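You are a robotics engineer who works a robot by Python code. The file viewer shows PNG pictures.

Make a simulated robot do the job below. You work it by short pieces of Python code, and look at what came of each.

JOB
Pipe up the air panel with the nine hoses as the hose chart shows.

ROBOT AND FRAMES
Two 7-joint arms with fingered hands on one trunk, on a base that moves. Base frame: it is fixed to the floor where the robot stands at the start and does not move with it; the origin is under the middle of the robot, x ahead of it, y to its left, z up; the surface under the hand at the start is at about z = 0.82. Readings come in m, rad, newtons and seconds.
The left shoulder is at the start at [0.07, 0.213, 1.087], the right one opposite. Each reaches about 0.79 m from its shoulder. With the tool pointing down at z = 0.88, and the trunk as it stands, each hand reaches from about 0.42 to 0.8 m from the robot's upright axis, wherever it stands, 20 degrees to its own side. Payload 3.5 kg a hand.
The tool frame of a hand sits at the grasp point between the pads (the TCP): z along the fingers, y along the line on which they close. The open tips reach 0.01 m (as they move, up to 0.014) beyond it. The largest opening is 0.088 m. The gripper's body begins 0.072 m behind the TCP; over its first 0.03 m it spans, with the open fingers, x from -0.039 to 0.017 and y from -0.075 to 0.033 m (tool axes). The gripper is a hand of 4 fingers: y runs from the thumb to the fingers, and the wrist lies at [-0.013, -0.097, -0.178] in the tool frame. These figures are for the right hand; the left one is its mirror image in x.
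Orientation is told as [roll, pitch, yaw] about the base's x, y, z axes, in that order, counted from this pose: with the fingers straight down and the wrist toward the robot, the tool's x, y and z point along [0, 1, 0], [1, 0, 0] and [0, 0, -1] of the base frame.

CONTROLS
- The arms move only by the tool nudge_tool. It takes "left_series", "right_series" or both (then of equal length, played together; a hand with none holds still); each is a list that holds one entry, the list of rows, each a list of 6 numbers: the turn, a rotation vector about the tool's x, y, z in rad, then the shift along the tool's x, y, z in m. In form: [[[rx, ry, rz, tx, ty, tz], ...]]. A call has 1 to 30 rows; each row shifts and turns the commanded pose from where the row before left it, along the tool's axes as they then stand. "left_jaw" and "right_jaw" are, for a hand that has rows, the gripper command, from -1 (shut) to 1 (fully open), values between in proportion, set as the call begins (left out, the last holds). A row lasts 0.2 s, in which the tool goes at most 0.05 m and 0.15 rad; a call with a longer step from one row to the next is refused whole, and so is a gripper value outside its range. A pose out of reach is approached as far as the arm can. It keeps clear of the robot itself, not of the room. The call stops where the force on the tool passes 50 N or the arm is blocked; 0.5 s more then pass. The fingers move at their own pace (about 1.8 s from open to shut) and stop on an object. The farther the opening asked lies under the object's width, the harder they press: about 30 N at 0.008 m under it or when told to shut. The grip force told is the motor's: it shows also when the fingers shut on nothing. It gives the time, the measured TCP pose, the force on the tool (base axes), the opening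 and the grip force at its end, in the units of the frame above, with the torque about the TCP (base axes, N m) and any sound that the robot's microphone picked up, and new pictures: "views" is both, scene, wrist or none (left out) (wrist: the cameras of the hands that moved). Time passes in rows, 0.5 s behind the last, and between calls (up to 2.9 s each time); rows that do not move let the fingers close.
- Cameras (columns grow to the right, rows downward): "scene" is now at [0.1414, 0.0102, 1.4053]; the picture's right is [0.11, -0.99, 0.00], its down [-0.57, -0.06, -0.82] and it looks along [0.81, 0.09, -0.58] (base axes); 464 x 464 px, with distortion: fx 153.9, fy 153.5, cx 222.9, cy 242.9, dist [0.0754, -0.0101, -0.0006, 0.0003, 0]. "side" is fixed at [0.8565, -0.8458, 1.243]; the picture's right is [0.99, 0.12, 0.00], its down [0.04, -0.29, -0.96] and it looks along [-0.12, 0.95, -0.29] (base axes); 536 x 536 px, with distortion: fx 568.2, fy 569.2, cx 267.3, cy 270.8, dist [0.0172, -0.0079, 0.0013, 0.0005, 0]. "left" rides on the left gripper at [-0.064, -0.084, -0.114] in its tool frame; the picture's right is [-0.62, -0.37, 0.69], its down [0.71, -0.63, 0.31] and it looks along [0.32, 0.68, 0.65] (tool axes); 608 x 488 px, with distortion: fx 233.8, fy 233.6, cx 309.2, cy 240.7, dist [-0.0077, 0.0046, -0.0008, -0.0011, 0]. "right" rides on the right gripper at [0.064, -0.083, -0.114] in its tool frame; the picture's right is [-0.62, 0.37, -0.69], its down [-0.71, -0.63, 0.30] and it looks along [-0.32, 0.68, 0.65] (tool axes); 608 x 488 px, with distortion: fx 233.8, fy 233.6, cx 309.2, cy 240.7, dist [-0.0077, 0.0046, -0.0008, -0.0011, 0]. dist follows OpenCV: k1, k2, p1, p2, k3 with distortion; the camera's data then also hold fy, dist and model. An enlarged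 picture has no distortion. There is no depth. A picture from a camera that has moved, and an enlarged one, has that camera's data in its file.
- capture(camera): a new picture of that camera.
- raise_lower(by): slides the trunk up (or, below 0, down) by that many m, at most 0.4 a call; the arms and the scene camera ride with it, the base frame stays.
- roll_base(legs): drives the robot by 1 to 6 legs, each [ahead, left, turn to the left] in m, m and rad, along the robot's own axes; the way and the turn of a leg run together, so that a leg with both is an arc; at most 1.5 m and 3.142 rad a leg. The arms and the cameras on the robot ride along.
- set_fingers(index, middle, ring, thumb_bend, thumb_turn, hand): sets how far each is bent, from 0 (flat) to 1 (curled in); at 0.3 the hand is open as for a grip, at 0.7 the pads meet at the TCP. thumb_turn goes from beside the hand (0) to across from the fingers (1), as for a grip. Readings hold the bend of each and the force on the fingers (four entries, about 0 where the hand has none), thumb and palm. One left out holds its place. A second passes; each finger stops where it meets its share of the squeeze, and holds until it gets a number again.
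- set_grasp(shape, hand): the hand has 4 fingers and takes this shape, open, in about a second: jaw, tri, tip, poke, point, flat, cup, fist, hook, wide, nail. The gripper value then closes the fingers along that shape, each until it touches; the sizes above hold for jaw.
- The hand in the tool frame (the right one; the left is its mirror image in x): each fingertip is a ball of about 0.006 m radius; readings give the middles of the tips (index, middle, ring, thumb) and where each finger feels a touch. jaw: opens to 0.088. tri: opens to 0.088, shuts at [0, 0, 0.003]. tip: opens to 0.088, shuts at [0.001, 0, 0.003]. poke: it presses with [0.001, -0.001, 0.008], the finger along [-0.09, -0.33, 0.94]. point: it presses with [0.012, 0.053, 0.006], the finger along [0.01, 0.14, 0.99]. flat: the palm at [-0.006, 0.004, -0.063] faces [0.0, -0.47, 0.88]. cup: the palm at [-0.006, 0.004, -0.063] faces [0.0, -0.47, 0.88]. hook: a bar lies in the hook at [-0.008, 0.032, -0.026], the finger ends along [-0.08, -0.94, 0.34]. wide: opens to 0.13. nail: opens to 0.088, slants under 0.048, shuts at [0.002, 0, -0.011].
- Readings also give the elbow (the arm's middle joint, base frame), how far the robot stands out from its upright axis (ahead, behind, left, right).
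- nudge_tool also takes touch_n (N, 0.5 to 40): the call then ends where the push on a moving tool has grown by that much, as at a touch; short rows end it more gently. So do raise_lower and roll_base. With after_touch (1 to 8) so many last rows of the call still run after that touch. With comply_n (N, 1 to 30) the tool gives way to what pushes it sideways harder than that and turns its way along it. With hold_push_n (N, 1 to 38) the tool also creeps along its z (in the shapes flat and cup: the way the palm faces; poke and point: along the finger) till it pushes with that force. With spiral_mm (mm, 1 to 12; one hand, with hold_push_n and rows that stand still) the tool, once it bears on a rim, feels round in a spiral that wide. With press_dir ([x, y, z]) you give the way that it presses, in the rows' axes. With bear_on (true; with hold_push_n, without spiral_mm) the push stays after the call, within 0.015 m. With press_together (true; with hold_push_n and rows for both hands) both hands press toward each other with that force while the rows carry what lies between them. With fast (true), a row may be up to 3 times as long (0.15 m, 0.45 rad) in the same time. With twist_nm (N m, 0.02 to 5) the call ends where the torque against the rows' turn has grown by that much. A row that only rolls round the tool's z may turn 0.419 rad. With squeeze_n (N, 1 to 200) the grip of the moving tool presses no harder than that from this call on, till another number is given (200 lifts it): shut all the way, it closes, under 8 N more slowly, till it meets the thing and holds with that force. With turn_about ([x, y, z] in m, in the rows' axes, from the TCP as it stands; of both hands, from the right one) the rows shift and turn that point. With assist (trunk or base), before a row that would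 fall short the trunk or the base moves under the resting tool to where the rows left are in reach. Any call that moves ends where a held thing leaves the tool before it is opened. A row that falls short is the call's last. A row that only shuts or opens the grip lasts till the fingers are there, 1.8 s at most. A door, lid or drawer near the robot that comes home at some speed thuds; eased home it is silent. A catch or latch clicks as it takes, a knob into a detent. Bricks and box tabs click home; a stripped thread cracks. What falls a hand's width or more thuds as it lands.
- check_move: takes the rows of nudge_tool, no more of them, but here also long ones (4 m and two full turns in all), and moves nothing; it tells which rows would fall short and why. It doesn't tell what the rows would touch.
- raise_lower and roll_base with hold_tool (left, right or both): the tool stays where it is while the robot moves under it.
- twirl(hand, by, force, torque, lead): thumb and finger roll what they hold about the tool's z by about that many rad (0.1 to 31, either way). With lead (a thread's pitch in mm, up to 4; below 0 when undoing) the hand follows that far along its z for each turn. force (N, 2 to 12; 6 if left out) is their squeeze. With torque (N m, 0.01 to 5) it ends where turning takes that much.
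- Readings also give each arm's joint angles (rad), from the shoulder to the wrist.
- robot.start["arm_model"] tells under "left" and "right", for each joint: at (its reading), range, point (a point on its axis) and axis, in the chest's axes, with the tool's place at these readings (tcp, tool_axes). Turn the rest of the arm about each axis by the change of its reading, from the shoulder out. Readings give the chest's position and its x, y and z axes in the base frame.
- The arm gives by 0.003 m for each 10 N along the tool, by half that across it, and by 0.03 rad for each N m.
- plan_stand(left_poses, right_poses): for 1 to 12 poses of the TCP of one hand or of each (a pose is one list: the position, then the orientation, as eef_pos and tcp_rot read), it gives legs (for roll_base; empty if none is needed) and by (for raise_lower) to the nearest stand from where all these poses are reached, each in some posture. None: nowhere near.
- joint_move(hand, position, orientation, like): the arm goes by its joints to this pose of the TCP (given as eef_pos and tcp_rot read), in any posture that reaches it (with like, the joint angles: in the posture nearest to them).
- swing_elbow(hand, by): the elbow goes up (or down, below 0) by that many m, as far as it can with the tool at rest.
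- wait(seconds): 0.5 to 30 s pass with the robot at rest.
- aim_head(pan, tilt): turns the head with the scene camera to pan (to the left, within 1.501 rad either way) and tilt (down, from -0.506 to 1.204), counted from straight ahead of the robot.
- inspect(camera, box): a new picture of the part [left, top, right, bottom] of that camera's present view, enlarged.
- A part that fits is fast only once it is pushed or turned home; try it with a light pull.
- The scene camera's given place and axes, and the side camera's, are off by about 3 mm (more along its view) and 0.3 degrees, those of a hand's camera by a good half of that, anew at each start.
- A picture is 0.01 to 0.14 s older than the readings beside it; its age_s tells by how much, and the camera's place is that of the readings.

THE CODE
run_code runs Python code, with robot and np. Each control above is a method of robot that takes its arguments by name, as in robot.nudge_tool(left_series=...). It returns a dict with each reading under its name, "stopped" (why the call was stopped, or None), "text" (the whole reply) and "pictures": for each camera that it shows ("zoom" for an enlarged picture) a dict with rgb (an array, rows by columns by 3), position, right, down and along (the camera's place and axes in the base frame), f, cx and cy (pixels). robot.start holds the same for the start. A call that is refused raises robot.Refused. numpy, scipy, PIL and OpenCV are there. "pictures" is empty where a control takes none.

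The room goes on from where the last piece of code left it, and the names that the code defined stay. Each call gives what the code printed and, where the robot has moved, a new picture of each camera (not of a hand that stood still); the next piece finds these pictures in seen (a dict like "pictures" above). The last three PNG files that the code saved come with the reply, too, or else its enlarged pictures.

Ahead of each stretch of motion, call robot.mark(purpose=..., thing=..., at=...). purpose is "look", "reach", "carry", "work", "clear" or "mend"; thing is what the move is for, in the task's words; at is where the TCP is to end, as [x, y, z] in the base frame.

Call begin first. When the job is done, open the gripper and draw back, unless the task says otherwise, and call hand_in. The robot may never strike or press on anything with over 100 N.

Request:
begin()

```text
The code runs in /workdir/runs/start0.
time: 0.0
left_eef_pos: [0.4287, 0.3636, 1.0674]
left_tcp_rot: [0.0, 0.0, -0.001]
left_contact_force: [-0.5, 0.2, -0.6]
left_wrist_torque: [0.0, 0.0, 0.02]
left_width: 0.0876
left_grip_force: 0.0
left_shape: jaw
left_bend: [0.3, 0.3, 0.3, 0.3, 0.97]
left_finger forces: [0.0, 0.0, 0.0, 0.1, 0.0, 0.0]
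left_fingertips: [[-0.0045, 0.0478, 0.0023], [0.0087, 0.0496, 0.0027], [0.0225, 0.0498, -0.0002], [-0.0001, -0.0506, 0.0009]]
left_joint angles: [2.805, -0.202, -1.037, 2.054, -0.958, -0.333, -0.227]
left_elbow: [0.1823, 0.1785, 1.3588]
right_eef_pos: [0.5567, -0.0662, 1.0297]
right_tcp_rot: [0.0, 0.002, 0.001]
right_contact_force: [-0.2, 0.2, -0.2]
right_wrist_torque: [-0.01, 0.01, 0.03]
right_width: 0.0878
right_grip_force: 0.1
right_shape: jaw
right_bend: [0.3, 0.3, 0.3, 0.3, 0.97]
right_finger forces: [0.0, 0.0, 0.0, 0.1, 0.0, 0.1]
right_fingertips: [[0.0045, 0.049, 0.0022], [-0.0085, 0.0498, 0.0037], [-0.0223, 0.0498, 0.0], [0.0002, -0.0508, 0.0005]]
right_joint angles: [2.552, 0.127, 0.764, 1.667, 0.787, -0.264, -0.063]
right_elbow: [0.2523, -0.2306, 1.3193]
trunk travel left (down, up): [-0.65, 0.19]
robot x, y, heading: [-0.0008, -0.0001, 0.002]
stands out: [0.622, 0.265, 0.419, 0.296]
chest position: [0.003, 0.0002, 1.0867]
chest axes: [[1.0, 0.0, -0.0028], [0.0, 1.0, -0.0006], [0.0028, 0.0006, 1.0]]
head pan, tilt: [0.106, 0.613]
at 0 s; pictures: scene, right, left, side
```

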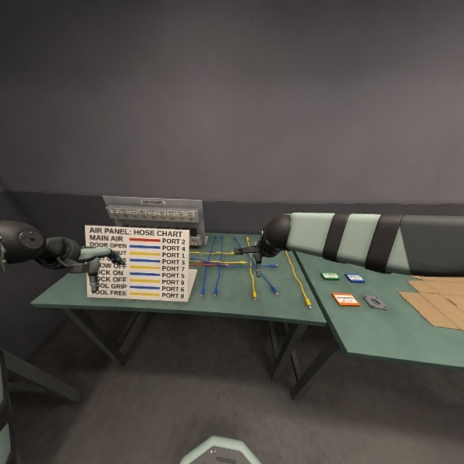

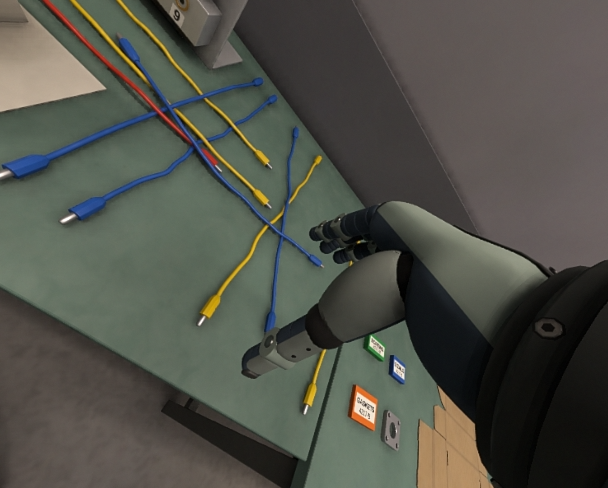

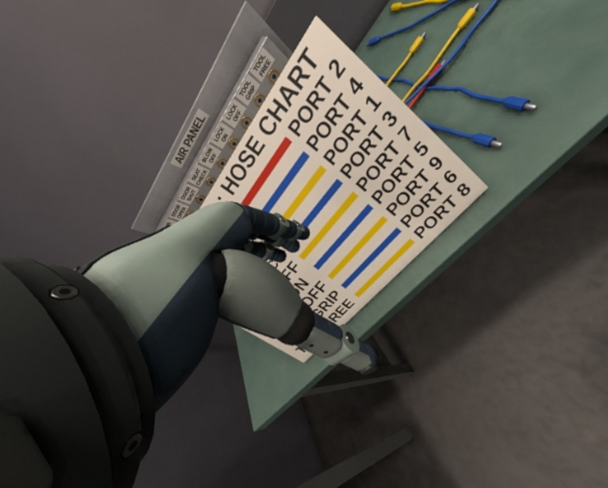

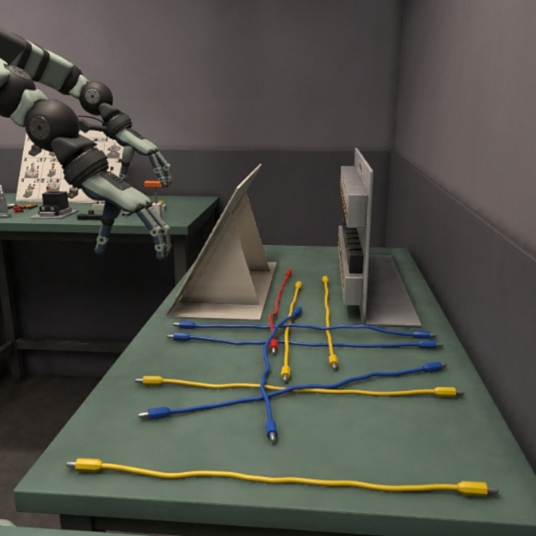

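```python
from PIL import Image
import cv2, json
print(robot.start.keys())
print({k:(v if k!='rgb' else v.shape) for k,v in robot.start['pictures']['scene'].items()})
print(json.dumps(robot.start['arm_model'],default=lambda o:np.array(o).tolist()))
r1=robot.inspect(camera='scene',box=[80,190,220,310])
r2=robot.inspect(camera='scene',box=[100,190,210,260])
r3=robot.inspect(camera='side',box=[270,130,450,340])
print(r1['text'])
print({k:(v if k!='rgb' else v.shape) for k,v in r1['pictures']['zoom'].items()})
```

```text
dict_keys(['stopped', 'text', 'time', 'left_eef_pos', 'left_tcp_rot', 'left_contact_force', 'left_wrist_torque', 'left_width', 'left_grip_force', 'left_shape', 'left_bend', 'left_finger forces', 'left_fingertips', 'left_joint angles', 'left_elbow', 'right_eef_pos', 'right_tcp_rot', 'right_contact_force', 'right_wrist_torque', 'right_width', 'right_grip_force', 'right_shape', 'right_bend', 'right_finger forces', 'right_fingertips', 'right_joint angles', 'right_elbow', 'trunk travel left (down, up)', 'robot x, y, heading', 'stands out', 'chest position', 'chest axes', 'head pan, tilt', 'pictures', 'arm_model'])
{'position': array([0.1414, 0.0102, 1.4053]), 'right': array([ 1.067e-01, -9.943e-01,  3.000e-04]), 'down': array([-0.5735, -0.0618, -0.8169]), 'along': array([ 0.8122,  0.087 , -0.5768]), 'f': 153.9, 'cx': 222.9, 'cy': 242.9, 'fy': 153.5, 'dist': array([ 0.0754, -0.0101, -0.0006,  0.0003,  0.    ]), 'model': 'radial', 'age_s': 0.04, 'rgb': (464, 464, 3)}
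{"left": {"at": [2.80422, -0.20228, -1.0362, 2.05355, -0.95906, -0.33301, -0.22777], "range": [[-1.15192, 2.96706], [-0.40143, 2.56563], [-2.56563, 2.56563], [0.03491, 2.51327], [-1.46608, 1.46608], [-2.00713, 2.00713], [-3.00197, 3.00197]], "point": [[0.067, 0.1448, 0.0004], [0.067, 0.2123, 0.0005], [0.0955, 0.1944, 0.0824], [0.1775, 0.1772, 0.2734], [0.2655, 0.3695, 0.2011], [0.3252, 0.3749, 0.1607], [0.3585, 0.3749, 0.1169]], "axis": [[0.0, -1.0, -0.0006], [-0.9445, -0.0002, 0.3285], [-0.3218, 0.2015, -0.9251], [-0.7791, 0.4989, 0.3796], [0.5348, 0.2128, 0.8178], [0.1796, -0.9743, 0.1361], [-0.6055, -0.0005, 0.7958]], "slides": [false, false, false, false, false, false, false], "tcp": [0.4229, 0.3624, -0.0167], "tool_axes": [[0.0001, 1.0, 0.0006], [1.0, -0.0001, 0.0046], [0.0046, 0.0006, -1.0]]}, "right": {"at": [2.55167, 0.12793, 0.76376, 1.66731, 0.78645, -0.26302, -0.06283], "range": [[-1.15192, 2.96706], [-0.40143, 2.56563], [-2.56563, 2.56563], [0.03491, 2.51327], [-1.46608, 1.46608], [-2.00713, 2.00713], [-3.00197, 3.00197]], "point": [[0.067, -0.146, 0.0003], [0.067, -0.2135, 0.0002], [0.1156, -0.2249, 0.0733], [0.248, -0.2315, 0.2344], [0.3973, -0.0792, 0.1677], [0.4545, -0.0803, 0.1234], [0.4877, -0.0802, 0.0797]], "axis": [[0.0, -1.0, -0.0006], [0.8325, 0.0003, -0.5541], [0.5495, -0.1281, 0.8256], [-0.5247, 0.7161, 0.4603], [-0.6097, 0.0613, -0.7903], [-0.0499, -0.998, -0.0389], [0.6054, 0.0008, -0.7959]], "slides": [false, false, false, false, false, false, false], "tcp": [0.5521, -0.0675, -0.0539], "tool_axes": [[-0.0001, 1.0, 0.0009], [1.0, 0.0001, 0.0045], [0.0045, 0.0009, -1.0]]}}
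3.49 times; it has an f, cx and cy of its own
{'position': array([0.1414, 0.0102, 1.4053]), 'right': array([ 1.067e-01, -9.943e-01,  3.000e-04]), 'down': array([-0.5735, -0.0618, -0.8169]), 'along': array([ 0.8122,  0.087 , -0.5768]), 'f': 536.9, 'cx': 474.0, 'cy': 207.7, 'age_s': 0.04, 'rgb': (464, 464, 3)}
at 0 s; pictures: 002_zoom.png, 003_zoom.png, 004_zoom.png
```

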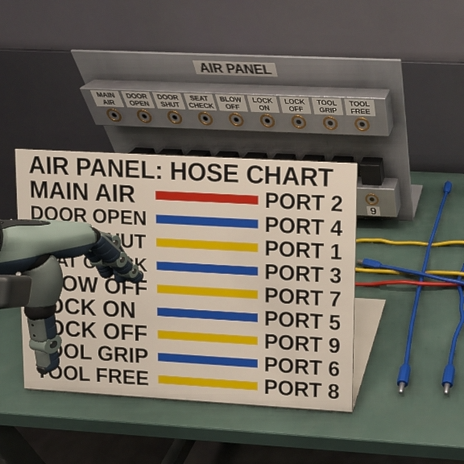

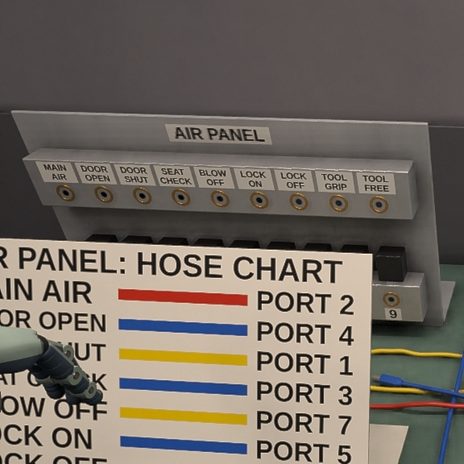

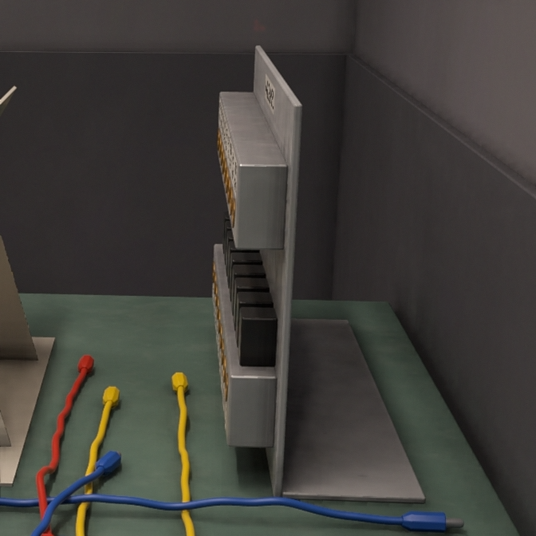

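```python
r1=robot.inspect(camera='side',box=[120,230,480,530])
r2=robot.inspect(camera='scene',box=[180,220,320,320])
r3=robot.inspect(camera='left',box=[120,0,320,240])
```

```text
at 0 s; pictures: 005_zoom.png, 006_zoom.png, 007_zoom.png
```

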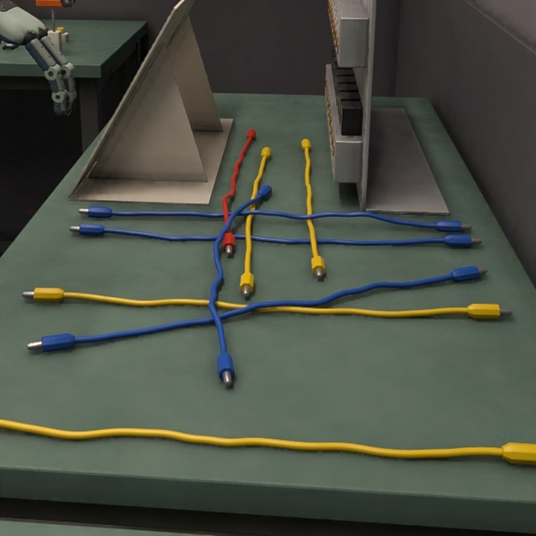

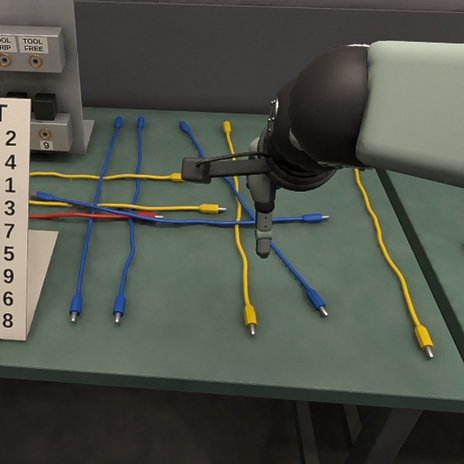

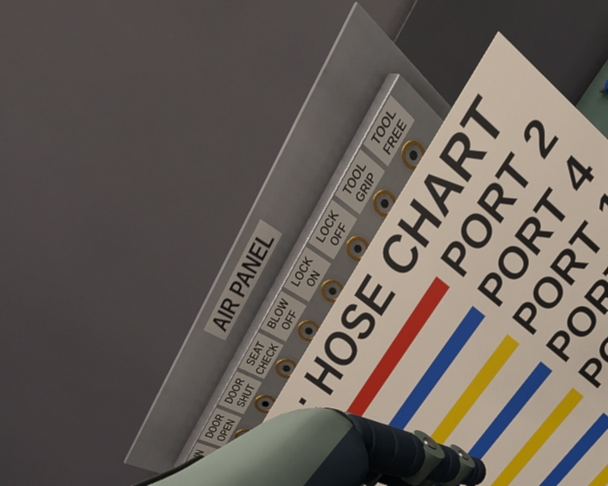

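```python
r1=robot.inspect(camera='right',box=[0,0,340,340])
r2=robot.inspect(camera='side',box=[60,420,160,520])
r3=robot.inspect(camera='side',box=[240,330,350,450])
```

```text
at 0 s; pictures: 008_zoom.png, 009_zoom.png, 010_zoom.png
```

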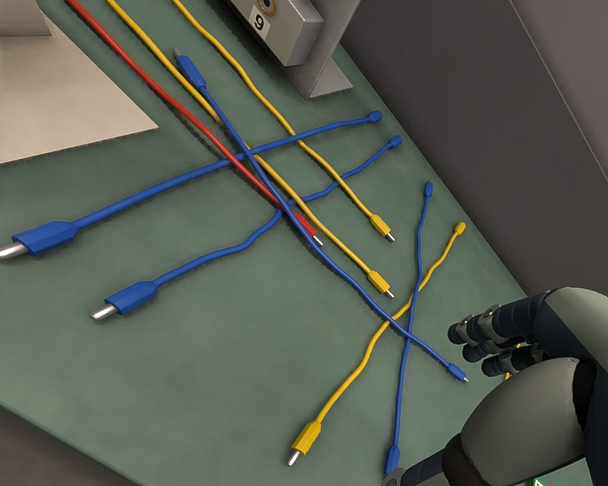

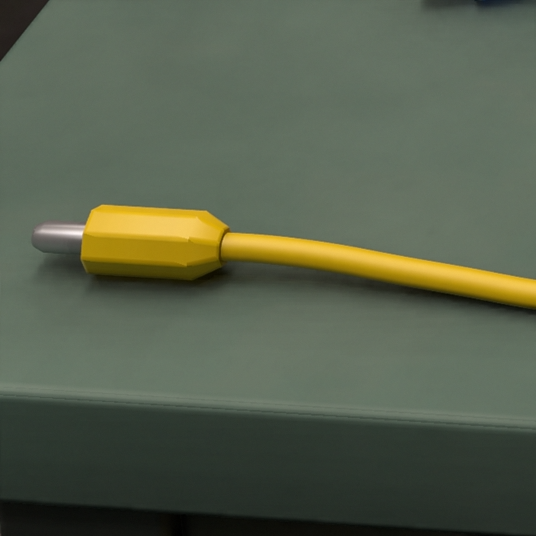

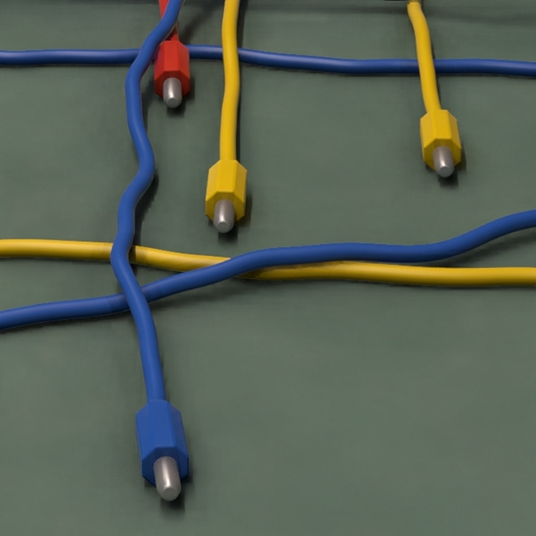

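```python
from scipy.spatial.transform import Rotation as Rot
np.set_printoptions(precision=4,suppress=True,linewidth=160)
def camK(p):
    return np.array([[p['f'],0,p['cx']],[0,p.get('fy',p['f']),p['cy']],[0,0,1.0]]), np.array(p.get('dist',np.zeros(5)),float)
def camR(p):
    R=np.array([p['right'],p['down'],p['along']],float)
    u,s,vt=np.linalg.svd(R); return u@vt
def ray(p,uv):
    K,d=camK(p)
    n=cv2.undistortPointsIter(np.array(uv,float).reshape(1,1,2),K,d,None,None,(cv2.TERM_CRITERIA_COUNT|cv2.TERM_CRITERIA_EPS,100,1e-9)).ravel()
    v=camR(p).T@np.array([n[0],n[1],1.0]); return np.array(p['position'],float), v/np.linalg.norm(v)
def proj(p,X):
    K,d=camK(p); X=np.array(X,float).reshape(-1,3)
    c=(X-np.array(p['position']))@camR(p).T
    uv,_=cv2.projectPoints(c,np.zeros(3),np.zeros(3),K,d); return uv.reshape(-1,2).squeeze()
def onz(p,uv,z):
    o,v=ray(p,uv); return o+v*(z-o[2])/v[2]
def onplane(p,uv,P0,n):
    o,v=ray(p,uv); return o+v*((np.array(P0)-o)@n)/(v@n)
def tri(*obs):
    A=np.zeros((3,3));b=np.zeros(3);rs=[]
    for p,uv in obs:
        o,v=ray(p,uv);M=np.eye(3)-np.outer(v,v);A+=M;b+=M@o;rs.append((o,M))
    X=np.linalg.solve(A,b); return X,[round(float(np.linalg.norm(M@(X-o))),4) for o,M in rs]
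def zoom(cam,box):
    return robot.inspect(camera=cam,box=[int(round(b)) for b in box])['pictures']['zoom']
def save(p,name,sc=1,grid=0):
    im=p['rgb'] if isinstance(p,dict) else p
    im=cv2.resize(im,None,fx=sc,fy=sc,interpolation=cv2.INTER_CUBIC) if sc!=1 else im.copy()
    Image.fromarray(im).save(name)
Z={}
Z['sc_hoses']=zoom('scene',[180,220,320,320])
Z['sc_panel']=zoom('scene',[100,190,210,260])
Z['sc_chart']=zoom('scene',[80,190,220,310])
Z['sd_hoses']=zoom('side',[120,230,480,530])
Z['sd_panel']=zoom('side',[270,130,450,340])
Z['r_hoses']=zoom('right',[0,0,340,340])
Z['l_panel']=zoom('left',[120,0,320,240])
P0=robot.start['pictures']
sc,sd,rr=Z['sc_hoses'],Z['sd_hoses'],Z['r_hoses']
print('B1 near tip',tri((sc,(73,321)),(sd,(78,212))))
print('B2 near tip',tri((sc,(117,322)),(sd,(69,229)),(rr,(93,318))))
print('Y near tip',tri((sc,(253,334)),(sd,(23,294)),(rr,(290,465))))
print('B3 near tip',tri((sc,(326,315)),(sd,(28,347))))
print('B top tip',tri((sc,(329,218)),(sd,(228,386)),(rr,(467,381))))
print('red tip',tri((sc,(164,217)),(sd,(230,255)),(rr,(322,245))))
print('Y2 tip',tri((sc,(226,210)),(sd,(247,297)),(rr,(393,297))))
print('Y1 tip',tri((sd,(320,278)),(rr,(394,240))))
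print('Y far right near tip',tri((sc,(432,358)),(P0['side'],(68,463))))
sp,sdp,lp,scc=Z['sc_panel'],Z['sd_panel'],Z['l_panel'],Z['sc_chart']
print('panel top right',tri((sp,(427,123)),(sdp,(294,106)),(lp,(357,3))))
print('panel top left',tri((sp,(11,111)),(sdp,(256,46)),(lp,(124,462))))
print('upper block top right front',tri((sp,(413,161)),(sdp,(240,166)),(lp,(389,74))))
print('port TF',tri((sp,(378,205)),(lp,(413,155))))
print('port TG',tri((sp,(338,203)),(lp,(384,203))))
print('port LOFF',tri((sp,(298,202)),(lp,(357,248))))
print('port LON',tri((sp,(259,200)),(lp,(332,291))))
print('port BO',tri((sp,(219,198)),(lp,(308,331))))
print('port SC',tri((sp,(181,197)),(lp,(286,368))))
print('port DS',tri((sp,(142,195)),(lp,(265,403))))
print('port 9',tri((sp,(391,298)),(rr,(265,2))))
print('chart top right',tri((scc,(357,163)),(lp,(498,32)),(P0['side'],(237,187))))
print('chart top left',tri((scc,(15,149)),(P0['side'],(261,164))))
print('chart bottom right',tri((scc,(352,411)),(P0['side'],(167,316)),(P0['left'],(488,188))))
print('chart base back right',tri((scc,(386,300)),(P0['side'],(260,320)),(rr,(158,127))))
print('chart base back left',onz(P0['side'],(277,262),0.82))
print('chart bottom left',tri((scc,(24,388)),(P0['left'],(306,362))))
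```

```text
B1 near tip (array([0.5483, 0.1466, 0.8259]), [0.0005, 0.0005])
B2 near tip (array([0.5531, 0.0893, 0.8263]), [0.0009, 0.001, 0.0006])
Y near tip (array([ 0.5552, -0.0844,  0.8272]), [0.0024, 0.002, 0.0012])
B3 near tip (array([ 0.5943, -0.1808,  0.8257]), [0.0018, 0.0018])
B top tip (array([ 0.7854, -0.218 ,  0.8243]), [0.0029, 0.0012, 0.0018])
red tip (array([0.7576, 0.045 , 0.8236]), [0.0013, 0.0011, 0.0007])
Y2 tip (array([ 0.7866, -0.055 ,  0.8238]), [0.002, 0.0012, 0.0009])
Y1 tip (array([ 0.8623, -0.0021,  0.8252]), [0.0003, 0.0003])
Y far right near tip (array([ 0.5455, -0.296 ,  0.8273]), [0.0039, 0.0039])
panel top right (array([0.9134, 0.2032, 1.1196]), [0.002, 0.0007, 0.0015])
panel top left (array([0.8994, 0.7229, 1.12  ]), [0.0037, 0.0009, 0.0033])
upper block top right front (array([0.8819, 0.2215, 1.0787]), [0.0074, 0.0071, 0.0042])
port TF (array([0.8643, 0.2609, 1.034 ]), [0.0007, 0.0007])
port TG (array([0.8625, 0.31  , 1.0346]), [0.001, 0.001])
port LOFF (array([0.8582, 0.3585, 1.0356]), [0.001, 0.001])
port LON (array([0.8594, 0.4083, 1.0346]), [0.0014, 0.0014])
port BO (array([0.8568, 0.4575, 1.0356]), [0.0021, 0.0021])
port SC (array([0.8548, 0.5055, 1.0355]), [0.002, 0.002])
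port DS (array([0.853 , 0.554 , 1.0362]), [0.0027, 0.0027])
port 9 (array([0.8783, 0.2659, 0.8858]), [0.0022, 0.0022])
chart top right (array([0.6681, 0.2032, 1.0856]), [0.0014, 0.0018, 0.0016])
chart top left (array([0.6572, 0.6315, 1.0838]), [0.0004, 0.0004])
chart bottom right (array([0.5192, 0.1994, 0.8224]), [0.0025, 0.0026, 0.0025])
chart base back right (array([0.7106, 0.206 , 0.8198]), [0.0007, 0.0014, 0.0007])
chart base back left [0.6996 0.6358 0.82  ]
chart bottom left (array([0.4914, 0.5947, 0.8476]), [0.0051, 0.0051])
at 0 s; pictures: 015_zoom.png, 016_zoom.png, 017_zoom.png
```

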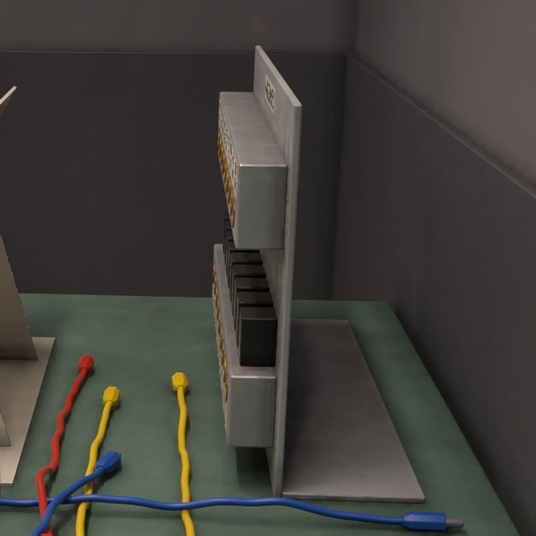

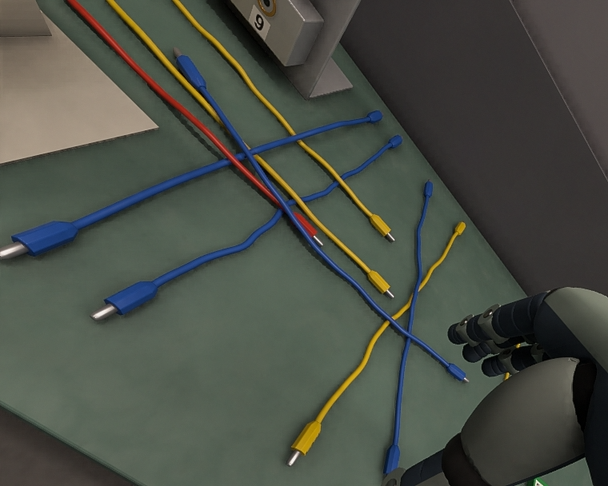

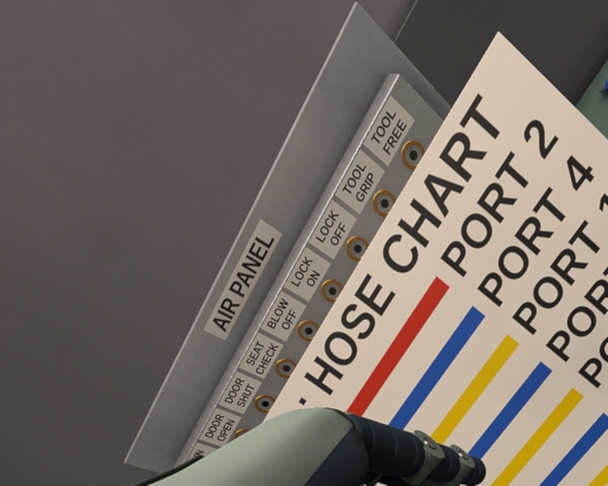

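```python
s0=P0['scene']; d0=P0['side']
for n,uv in dict(frontleft=(31,303),frontright=(326,320),rt_frontleft=(347,352),backright=(291,236),leftedge=(70,272)).items(): print(n,onz(s0,uv,0.82))
for n,uv in dict(fr=(14,491),br=(536,524),bl=(405,248),leftedge=(265,245),backedge=(500,405)).items(): print('side',n,onz(d0,uv,0.82))
for n,uv in dict(legR=(273,378),legL=(124,364),rtleg=(292,398)).items(): print(n,onz(s0,uv,0.0))
print('hose ends (side cam, z=.827)')
for n,uv in dict(Y5n=(68,463),Y5f=(498,491),Y4n=(136,380),Y4f=(464,394),B3n=(139,415),B3f=(447,365),B2n=(167,336),B2f=(443,345),B1n=(173,324),B1f=(437,336),Bt_r=(273,443),Bt_l=(299,309),R_r=(274,353),R_l=(289,270),Y2r=(286,383),Y2l=(299,283),Y1r=(335,370),Y1l=(325,277)).items(): print(n,onz(d0,uv,0.827))
a=zoom('side',[0,20,200,270]); b=zoom('scene',[20,280,360,464]); c=zoom('side',[155,150,335,330])
```

```text
frontleft [0.4654 0.8195 0.82  ]
frontright [ 0.5063 -0.3401  0.82  ]
rt_frontleft [ 0.4076 -0.3583  0.82  ]
backright [ 1.0987 -0.3622  0.82  ]
leftedge [0.6342 0.8258 0.82  ]
side fr [ 0.5056 -0.3389  0.82  ]
side br [ 1.073  -0.3206  0.82  ]
side bl [1.0617 0.8346 0.82  ]
side leftedge [0.6432 0.8194 0.82  ]
side backedge [ 1.1001 -0.0754  0.82  ]
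legR [ 0.549  -0.2931  0.    ]
legL [0.521  0.7738 0.    ]
rtleg [ 0.4686 -0.3949  0.    ]
hose ends (side cam, z=.827)
Y5n [ 0.5477 -0.2922  0.827 ]
Y5f [ 1.0444 -0.2812  0.827 ]
Y4n [ 0.5565 -0.0802  0.827 ]
Y4f [ 1.0519 -0.0622  0.827 ]
B3n [ 0.5956 -0.1781  0.827 ]
B3f [1.0441 0.0331 0.827 ]
B2n [0.5544 0.0918 0.827 ]
B2f [1.0512 0.1137 0.827 ]
B1n [0.549  0.1499 0.827 ]
B1f [1.0471 0.1535 0.827 ]
Bt_r [ 0.7865 -0.2218  0.827 ]
Bt_l [0.7857 0.2621 0.827 ]
R_r [0.758  0.0431 0.827 ]
R_l [0.7406 0.5408 0.827 ]
Y2r [ 0.7883 -0.0617  0.827 ]
Y2l [0.7735 0.4367 0.827 ]
Y1r [ 0.8625 -0.0083  0.827 ]
Y1l [0.8334 0.4921 0.827 ]
at 0 s; pictures: 018_zoom.png, 019_zoom.png, 020_zoom.png
```

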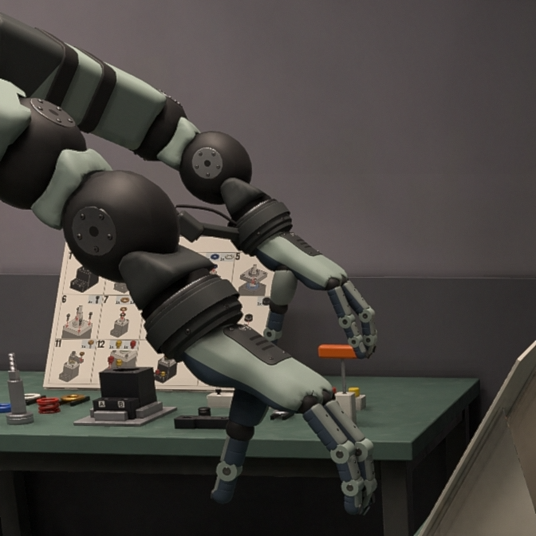

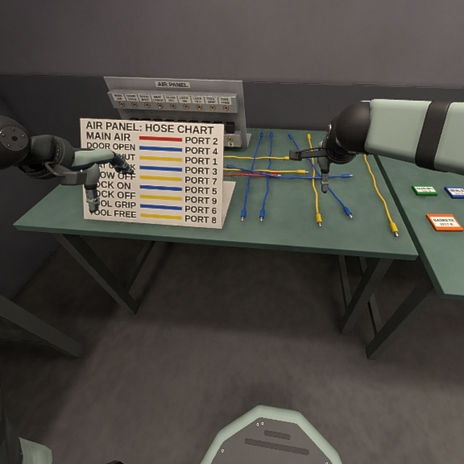

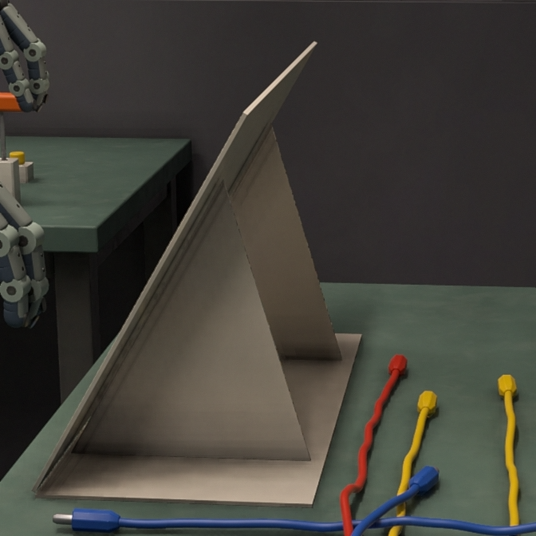

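```python
Z['sd_low']=zoom('side',[315,220,405,310]); Z['sd_up']=zoom('side',[315,145,405,235]); Z['r_p9']=zoom('right',[150,0,250,80])
```

```text
at 0 s; pictures: 021_zoom.png, 022_zoom.png, 023_zoom.png
```

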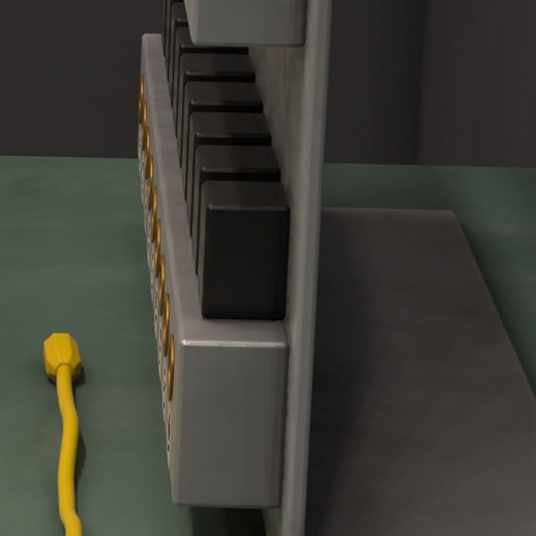

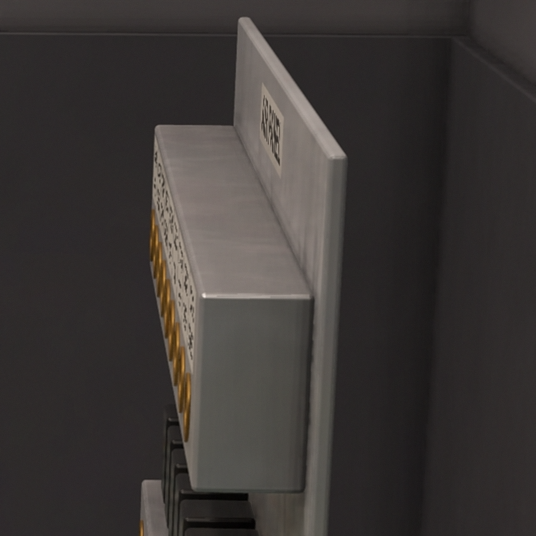

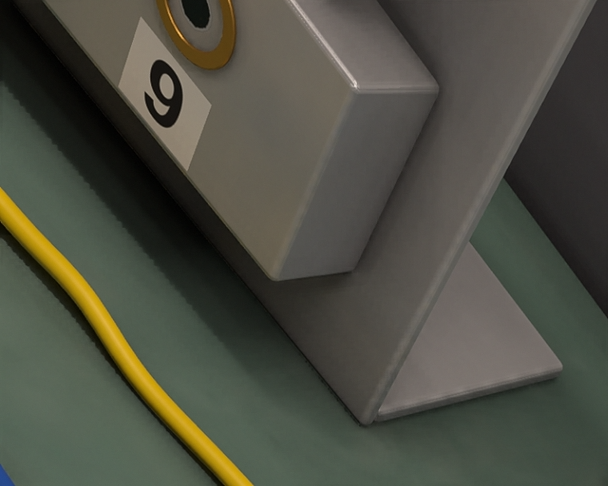

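```python
lo,up,r9=Z['sd_low'],Z['sd_up'],Z['r_p9']
print('low block front top',tri((lo,(182,343)),(r9,(355,90))))
print('low block back top',tri((lo,(285,344)),(r9,(438,90))))
print('low block front bot',tri((lo,(174,504)),(r9,(276,280))))
print('low block back bot',tri((lo,(280,507)),(r9,(352,270))))
print('port9',tri((lo,(171,366)),(r9,(195,6))))
yb=0.226
for n,uv in dict(ft=(203,295),bt=(313,297),fb=(194,489),bb=(303,492)).items(): print('up',n,onplane(up,uv,[0,yb,0],[0,1,0]))
for n,uv in dict(ft=(207,207),fb=(202,316),bt=(289,208)).items(): print('sol',n,onplane(lo,uv,[0,0.245,0],[0,1,0]))
print('TF',onplane(up,(186,407),[0,0.265,0],[0,1,0]))
print('far up corner',onplane(up,(156,126),[0,0.70,0],[0,1,0]),'far low',onplane(lo,(143,35),[0,0.70,0],[0,1,0]))
ch=c
for n,uv in dict(top=(243,113),bot=(35,491),baseback=(313,503)).items(): print('chart R',n,onplane(ch,uv,[0,0.204,0],[0,1,0]))
print('gusset bottom', onz(ch,(310,460),0.822), onz(ch,(341,358),0.822))
print('gusset top', onplane(ch,(226,178),[0,0.29,0],[0,1,0]))
for n,uv in dict(legL2=(80,357)).items(): print(n,onz(b,uv,0.0))
for z in (0.15,0.25,0.35): print('base front',onz(b,(262,404),z),onz(b,(300,413),z),onz(b,(220,432),z),onz(b,(340,462),z))
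```

```text
low block front top (array([0.8775, 0.2244, 0.9093]), [0.0012, 0.0012])
low block back top (array([0.9108, 0.2248, 0.9101]), [0.0013, 0.0013])
low block front bot (array([0.8771, 0.223 , 0.8542]), [0.0007, 0.0007])
low block back bot (array([0.9118, 0.2252, 0.8534]), [0.0013, 0.0013])
port9 (array([0.8748, 0.2635, 0.8887]), [0.0013, 0.0013])
up ft [0.8781 0.226  1.0729]
up bt [0.9122 0.226  1.073 ]
up fb [0.8778 0.226  1.0107]
up bb [0.9122 0.226  1.0107]
sol ft [0.8846 0.245  0.9514]
sol fb [0.8846 0.245  0.9138]
sol bt [0.9113 0.245  0.9519]
TF [0.8749 0.265  1.0297]
far up corner [0.8637 0.7    1.0731] far low [0.8638 0.7    0.9109]
chart R top [0.6686 0.204  1.0848]
chart R bot [0.5201 0.204  0.8234]
chart R baseback [0.7121 0.204  0.8239]
gusset bottom [0.698  0.2917 0.822 ] [0.6896 0.549  0.822 ]
gusset top [0.6406 0.29   1.0268]
legL2 [0.3254 0.9234 0.    ]
base front [0.2598 0.0626 0.15  ] [ 0.2534 -0.0757  0.15  ] [0.182  0.1965 0.15  ] [ 0.1654 -0.2044  0.15  ]
base front [0.2504 0.0584 0.25  ] [ 0.2445 -0.0689  0.25  ] [0.1788 0.1817 0.25  ] [ 0.1634 -0.1873  0.25  ]
base front [0.241  0.0543 0.35  ] [ 0.2356 -0.062   0.35  ] [0.1756 0.1669 0.35  ] [ 0.1615 -0.1702  0.35  ]
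at 0 s; pictures: none, as the robot has not moved
```

```python
robot.mark(purpose='reach',thing='first hose plug',at=[0.5567,-0.0662,1.0297])
r=robot.set_grasp(shape='tri',hand='right')
print(r['text'])
Z['sd_hand']=zoom('side',[50,150,180,280]); Z['sc_hand']=zoom('scene',[222,205,302,285]); Z['l_hand']=zoom('right',[230,170,480,400])
```

```text
time: 0.9
left_eef_pos: [0.429, 0.3631, 1.0677]
left_tcp_rot: [-0.002, 0.0, -0.001]
left_contact_force: [1.1, 0.9, -0.4]
left_wrist_torque: [0.04, -0.01, -0.01]
left_width: 0.0876
left_grip_force: 0.0
left_shape: jaw
left_bend: [0.3, 0.3, 0.3, 0.3, 0.97]
left_finger forces: [0.1, 0.1, 0.1, 0.1, 0.1, 0.0]
left_fingertips: [[-0.0045, 0.0478, 0.0023], [0.0087, 0.0496, 0.0027], [0.0225, 0.0498, -0.0002], [-0.0001, -0.0506, 0.0009]]
left_joint angles: [2.805, -0.202, -1.035, 2.053, -0.96, -0.335, -0.225]
left_elbow: [0.1823, 0.1785, 1.3588]
right_eef_pos: [0.557, -0.0667, 1.0302]
right_tcp_rot: [0.0, 0.002, 0.001]
right_contact_force: [0.0, 0.2, -0.3]
right_wrist_torque: [-0.05, 0.01, -0.01]
right_width: 0.0861
right_grip_force: 0.1
right_shape: tri
right_bend: [0.31, 0.3, 0.93, 0.3, 0.97]
right_finger forces: [0.1, 0.0, 0.1, 0.0, 0.0, 0.0]
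right_fingertips: [[0.0065, 0.0489, 0.0021], [-0.0077, 0.0499, 0.0024], [-0.0208, -0.0053, -0.0434], [0.0002, -0.0508, 0.0005]]
right_joint angles: [2.552, 0.127, 0.763, 1.665, 0.787, -0.265, -0.065]
right_elbow: [0.2523, -0.2306, 1.3193]
trunk travel left (down, up): [-0.65, 0.19]
robot x, y, heading: [-0.0008, -0.0001, 0.002]
stands out: [0.622, 0.265, 0.419, 0.296]
chest position: [0.003, 0.0002, 1.0867]
chest axes: [[1.0, 0.0, -0.0027], [0.0, 1.0, -0.0006], [0.0027, 0.0006, 1.0]]
head pan, tilt: [0.106, 0.613]
at 1 s; pictures: scene, side, 025_zoom.png, 026_zoom.png, 027_zoom.png
```

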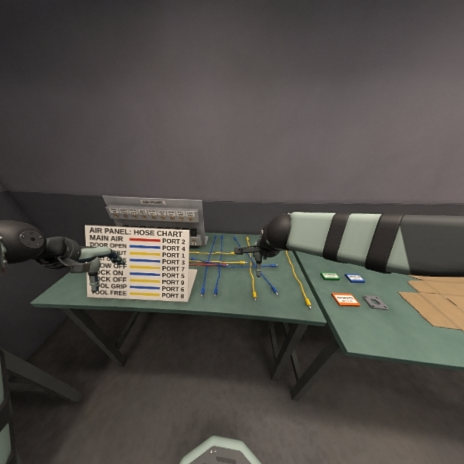

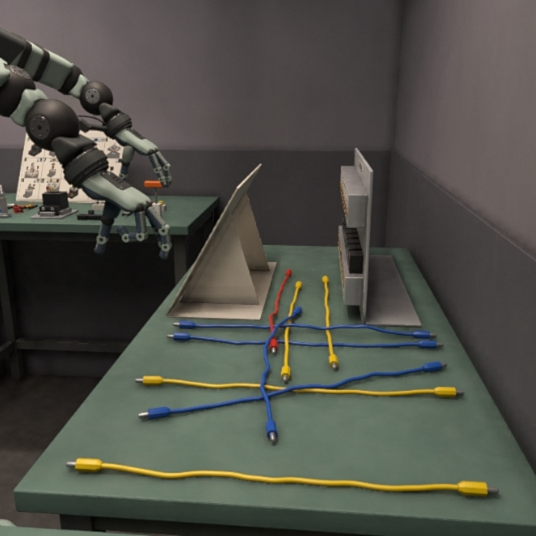

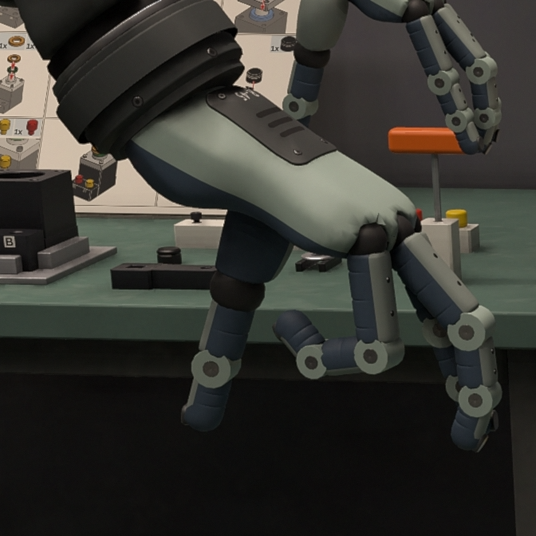

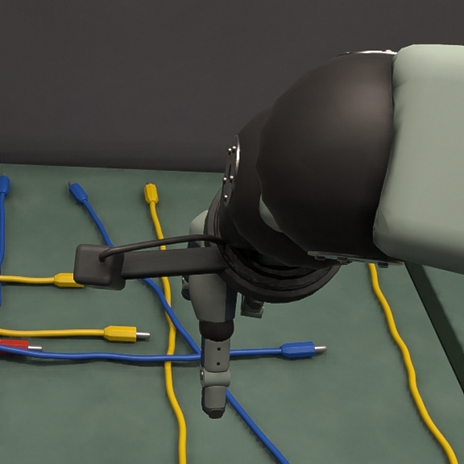

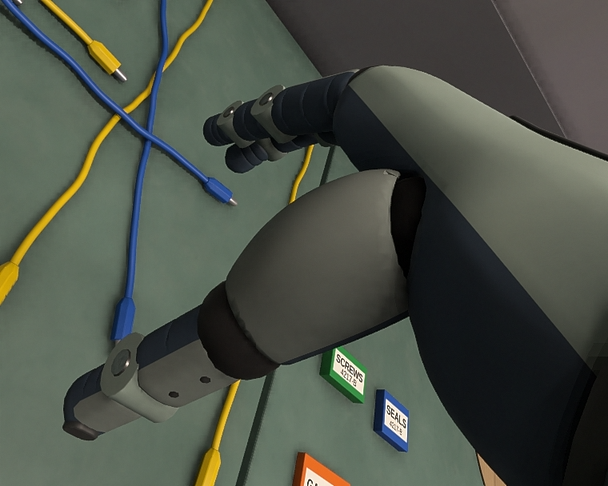

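```python
R0=np.array([[0,1,0],[1,0,0],[0,0,-1.0]]).T   # columns: tool x,y,z in base at rpy=0
def rpy2R(rpy): return Rot.from_euler('xyz',rpy).as_matrix()@R0
def R2rpy(R): return Rot.from_matrix(R@R0.T).as_euler('xyz')
S=r
def pose(h,s=None):
    s=s or S
    return np.array(s[h+'_eef_pos'],float), rpy2R(s[h+'_tcp_rot'])
p,R=pose('right')
hz=Z['sd_hand']
def tl(uv,x,cam=hz): return R.T@(onplane(cam,uv,p+R[:,0]*x,R[:,0])-p)
for n,uv,x in [('ring tip',(292,327),-0.021),('ring DIP',(312,362),-0.03),('ring PIP',(372,356),-0.033),('ring PIP low',(392,372),-0.03),('ring MCP',(372,238),-0.033),('mid PIP',(470,333),-0.016),('mid DIP',(476,400),-0.015),('mid tip',(468,435),-0.008),('thumb tip',(203,413),0),('thumb IP',(212,368),-0.008),('thumb MCP',(237,290),0),('wrist a',(75,150),-0.013),('wrist b',(243,45),-0.013)]:
    print(n,tl(uv,x))
hs=Z['sc_hand']
print('cam proj',proj(hs,p+R@np.array([0.064,-0.083,-0.114])))
for n,uv in dict(camL=(75,270),camR=(125,270),camT=(95,244),camB=(100,290)).items():
    o,v=ray(hs,uv); cpos=p+R@np.array([0.064,-0.083,-0.114]); t=(cpos-o)@v; print(n,R.T@(o+v*t-p))
Z['sd_arm']=zoom('side',[0,20,200,270])
for n,uv in dict(j6=(115,225),j6top=(118,171),j6bot=(100,283)).items(): print(n,tl(uv,-0.013,Z['sd_arm']))
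Z['sd_arm2']=zoom('side',[0,60,130,190])
Z['sc_arm']=zoom('scene',[230,170,464,330])
```

```text
ring tip [-0.021  -0.0038 -0.0367]
ring DIP [-0.03    0.0059 -0.0268]
ring PIP [-0.033   0.0283 -0.0303]
ring PIP low [-0.03    0.0339 -0.0241]
ring MCP [-0.033   0.031  -0.0706]
mid PIP [-0.016   0.0576 -0.0353]
mid DIP [-0.015   0.0582 -0.0113]
mid tip [-0.008   0.0524  0.0033]
thumb tip [-0.     -0.0478  0.0008]
thumb IP [-0.008  -0.0395 -0.018 ]
thumb MCP [ 0.     -0.0314 -0.0446]
wrist a [-0.013  -0.08   -0.0948]
wrist b [-0.013  -0.0169 -0.1314]
cam proj [112.1762 268.9424]
camL [ 0.0813 -0.0841 -0.1128]
camR [ 0.058  -0.0833 -0.1141]
camT [ 0.0727 -0.0763 -0.1229]
camB [ 0.0691 -0.0894 -0.106 ]
j6 [-0.013  -0.0985 -0.1789]
j6top [-0.013  -0.0927 -0.2121]
j6bot [-0.013  -0.113  -0.1422]
at 1 s; pictures: 029_zoom.png, 030_zoom.png, 031_zoom.png
```

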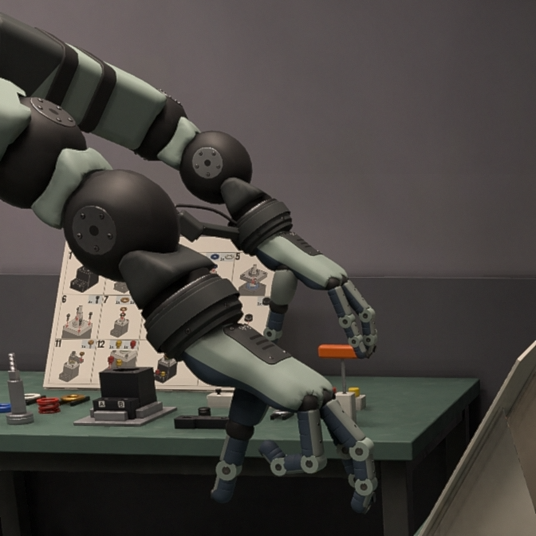

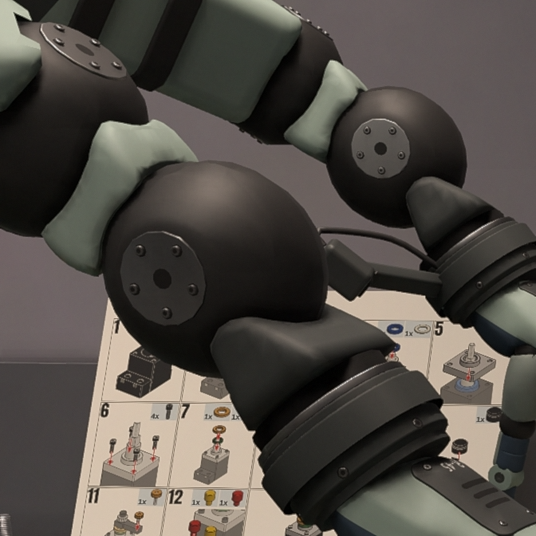

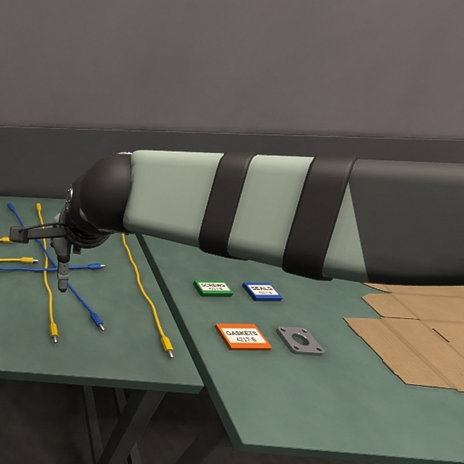

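```python
zz=zoom('side',[60,440,120,490])
print(zz['f'],zz['rgb'].shape)
Z['pl']=zz
Z['pl2']=zoom('right',[50,180,130,240])
Z['sc_ring']=zoom('scene',[240,240,280,280])
```

```text
5093.4 (536, 536, 3)
at 1 s; pictures: 032_zoom.png, 033_zoom.png, 034_zoom.png
```

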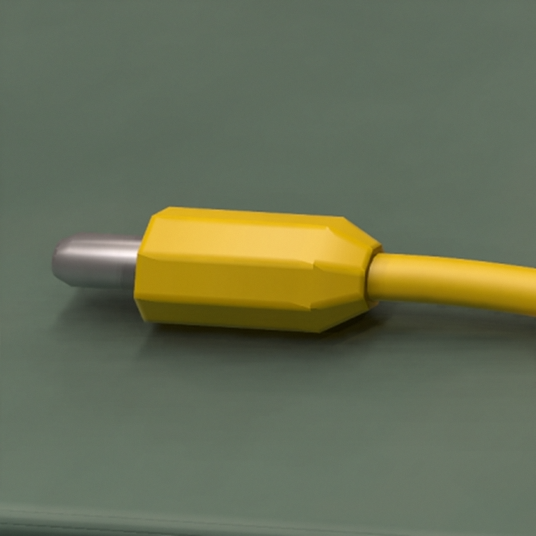

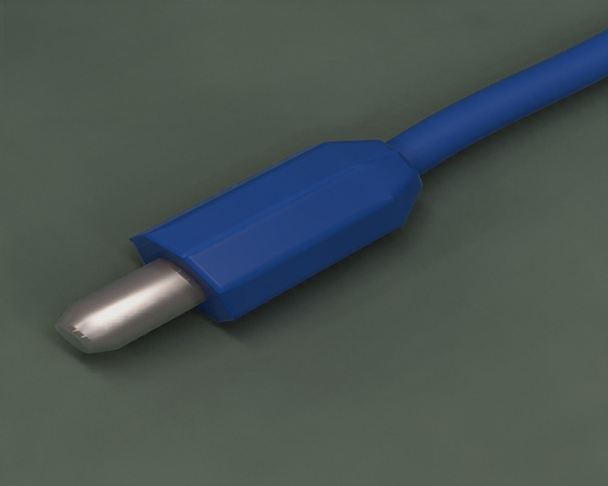

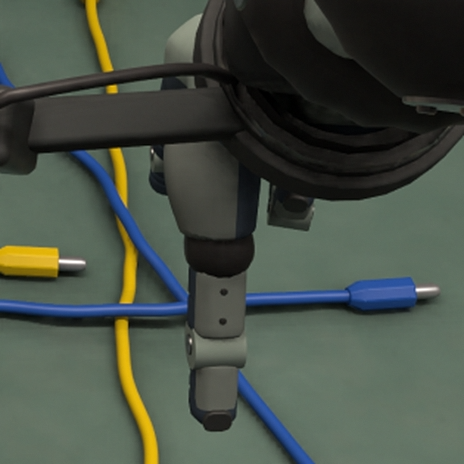

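```python
z1=Z['pl']
pts={n:onz(z1,uv,z) for n,(uv,z) in dict(tip=((54,262),.827),front_near=((135,258),.834),front_far=((168,208),.834),rear_near=((322,263),.834),rear_far=((343,218),.834),end=((374,275),.827),hose_a=((430,255),.827),hose_b=((430,303),.827)).items()}
for k,v in pts.items(): print(k,v)
z2=Z['pl2']
pts={n:onz(z2,uv,z) for n,(uv,z) in dict(tip=((70,340),.827),front=((178,279),.827),end=((403,163),.827),ta=((131,239),.834),tb=((190,259),.834),tc=((327,142),.834),td=((364,171),.834)).items()}
for k,v in pts.items(): print(k,v)
zr=Z['sc_ring']
for n,uv,y in [('ring outer DIP',(314,212),0.006),('ring inner',(268,205),0.006),('thumb L',(186,348),-0.04),('thumb R',(246,348),-0.04),('flange R',(464,120),-0.05)]:
    print(n,R.T@(onplane(zr,uv,p+R[:,1]*y,R[:,1])-p))
print(R.T@(tri((zr,(292,212)),(hz,(312,362)))[0]-p))
```

```text
tip [ 0.5466 -0.2951  0.827 ]
front_near [ 0.562  -0.3022  0.834 ]
front_far [ 0.5615 -0.2913  0.834 ]
rear_near [ 0.5868 -0.3002  0.834 ]
rear_far [ 0.5856 -0.2905  0.834 ]
end [ 0.5901 -0.2926  0.827 ]
hose_a [ 0.5958 -0.2875  0.827 ]
hose_b [ 0.5998 -0.2974  0.827 ]
tip [0.5523 0.0881 0.827 ]
front [0.5659 0.0886 0.827 ]
end [0.5967 0.0884 0.827 ]
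ta [0.5641 0.0933 0.834 ]
tb [0.5666 0.0881 0.834 ]
tc [0.5894 0.0932 0.834 ]
td [0.5897 0.0878 0.834 ]
ring outer DIP [-0.0318  0.006  -0.0217]
ring inner [-0.018   0.006  -0.0232]
thumb L [ 0.0074 -0.04   -0.0065]
thumb R [-0.0093 -0.04   -0.0083]
flange R [-0.0485 -0.05   -0.1014]
[-0.0242  0.003  -0.0247]
at 1 s; pictures: none, as the robot has not moved
```

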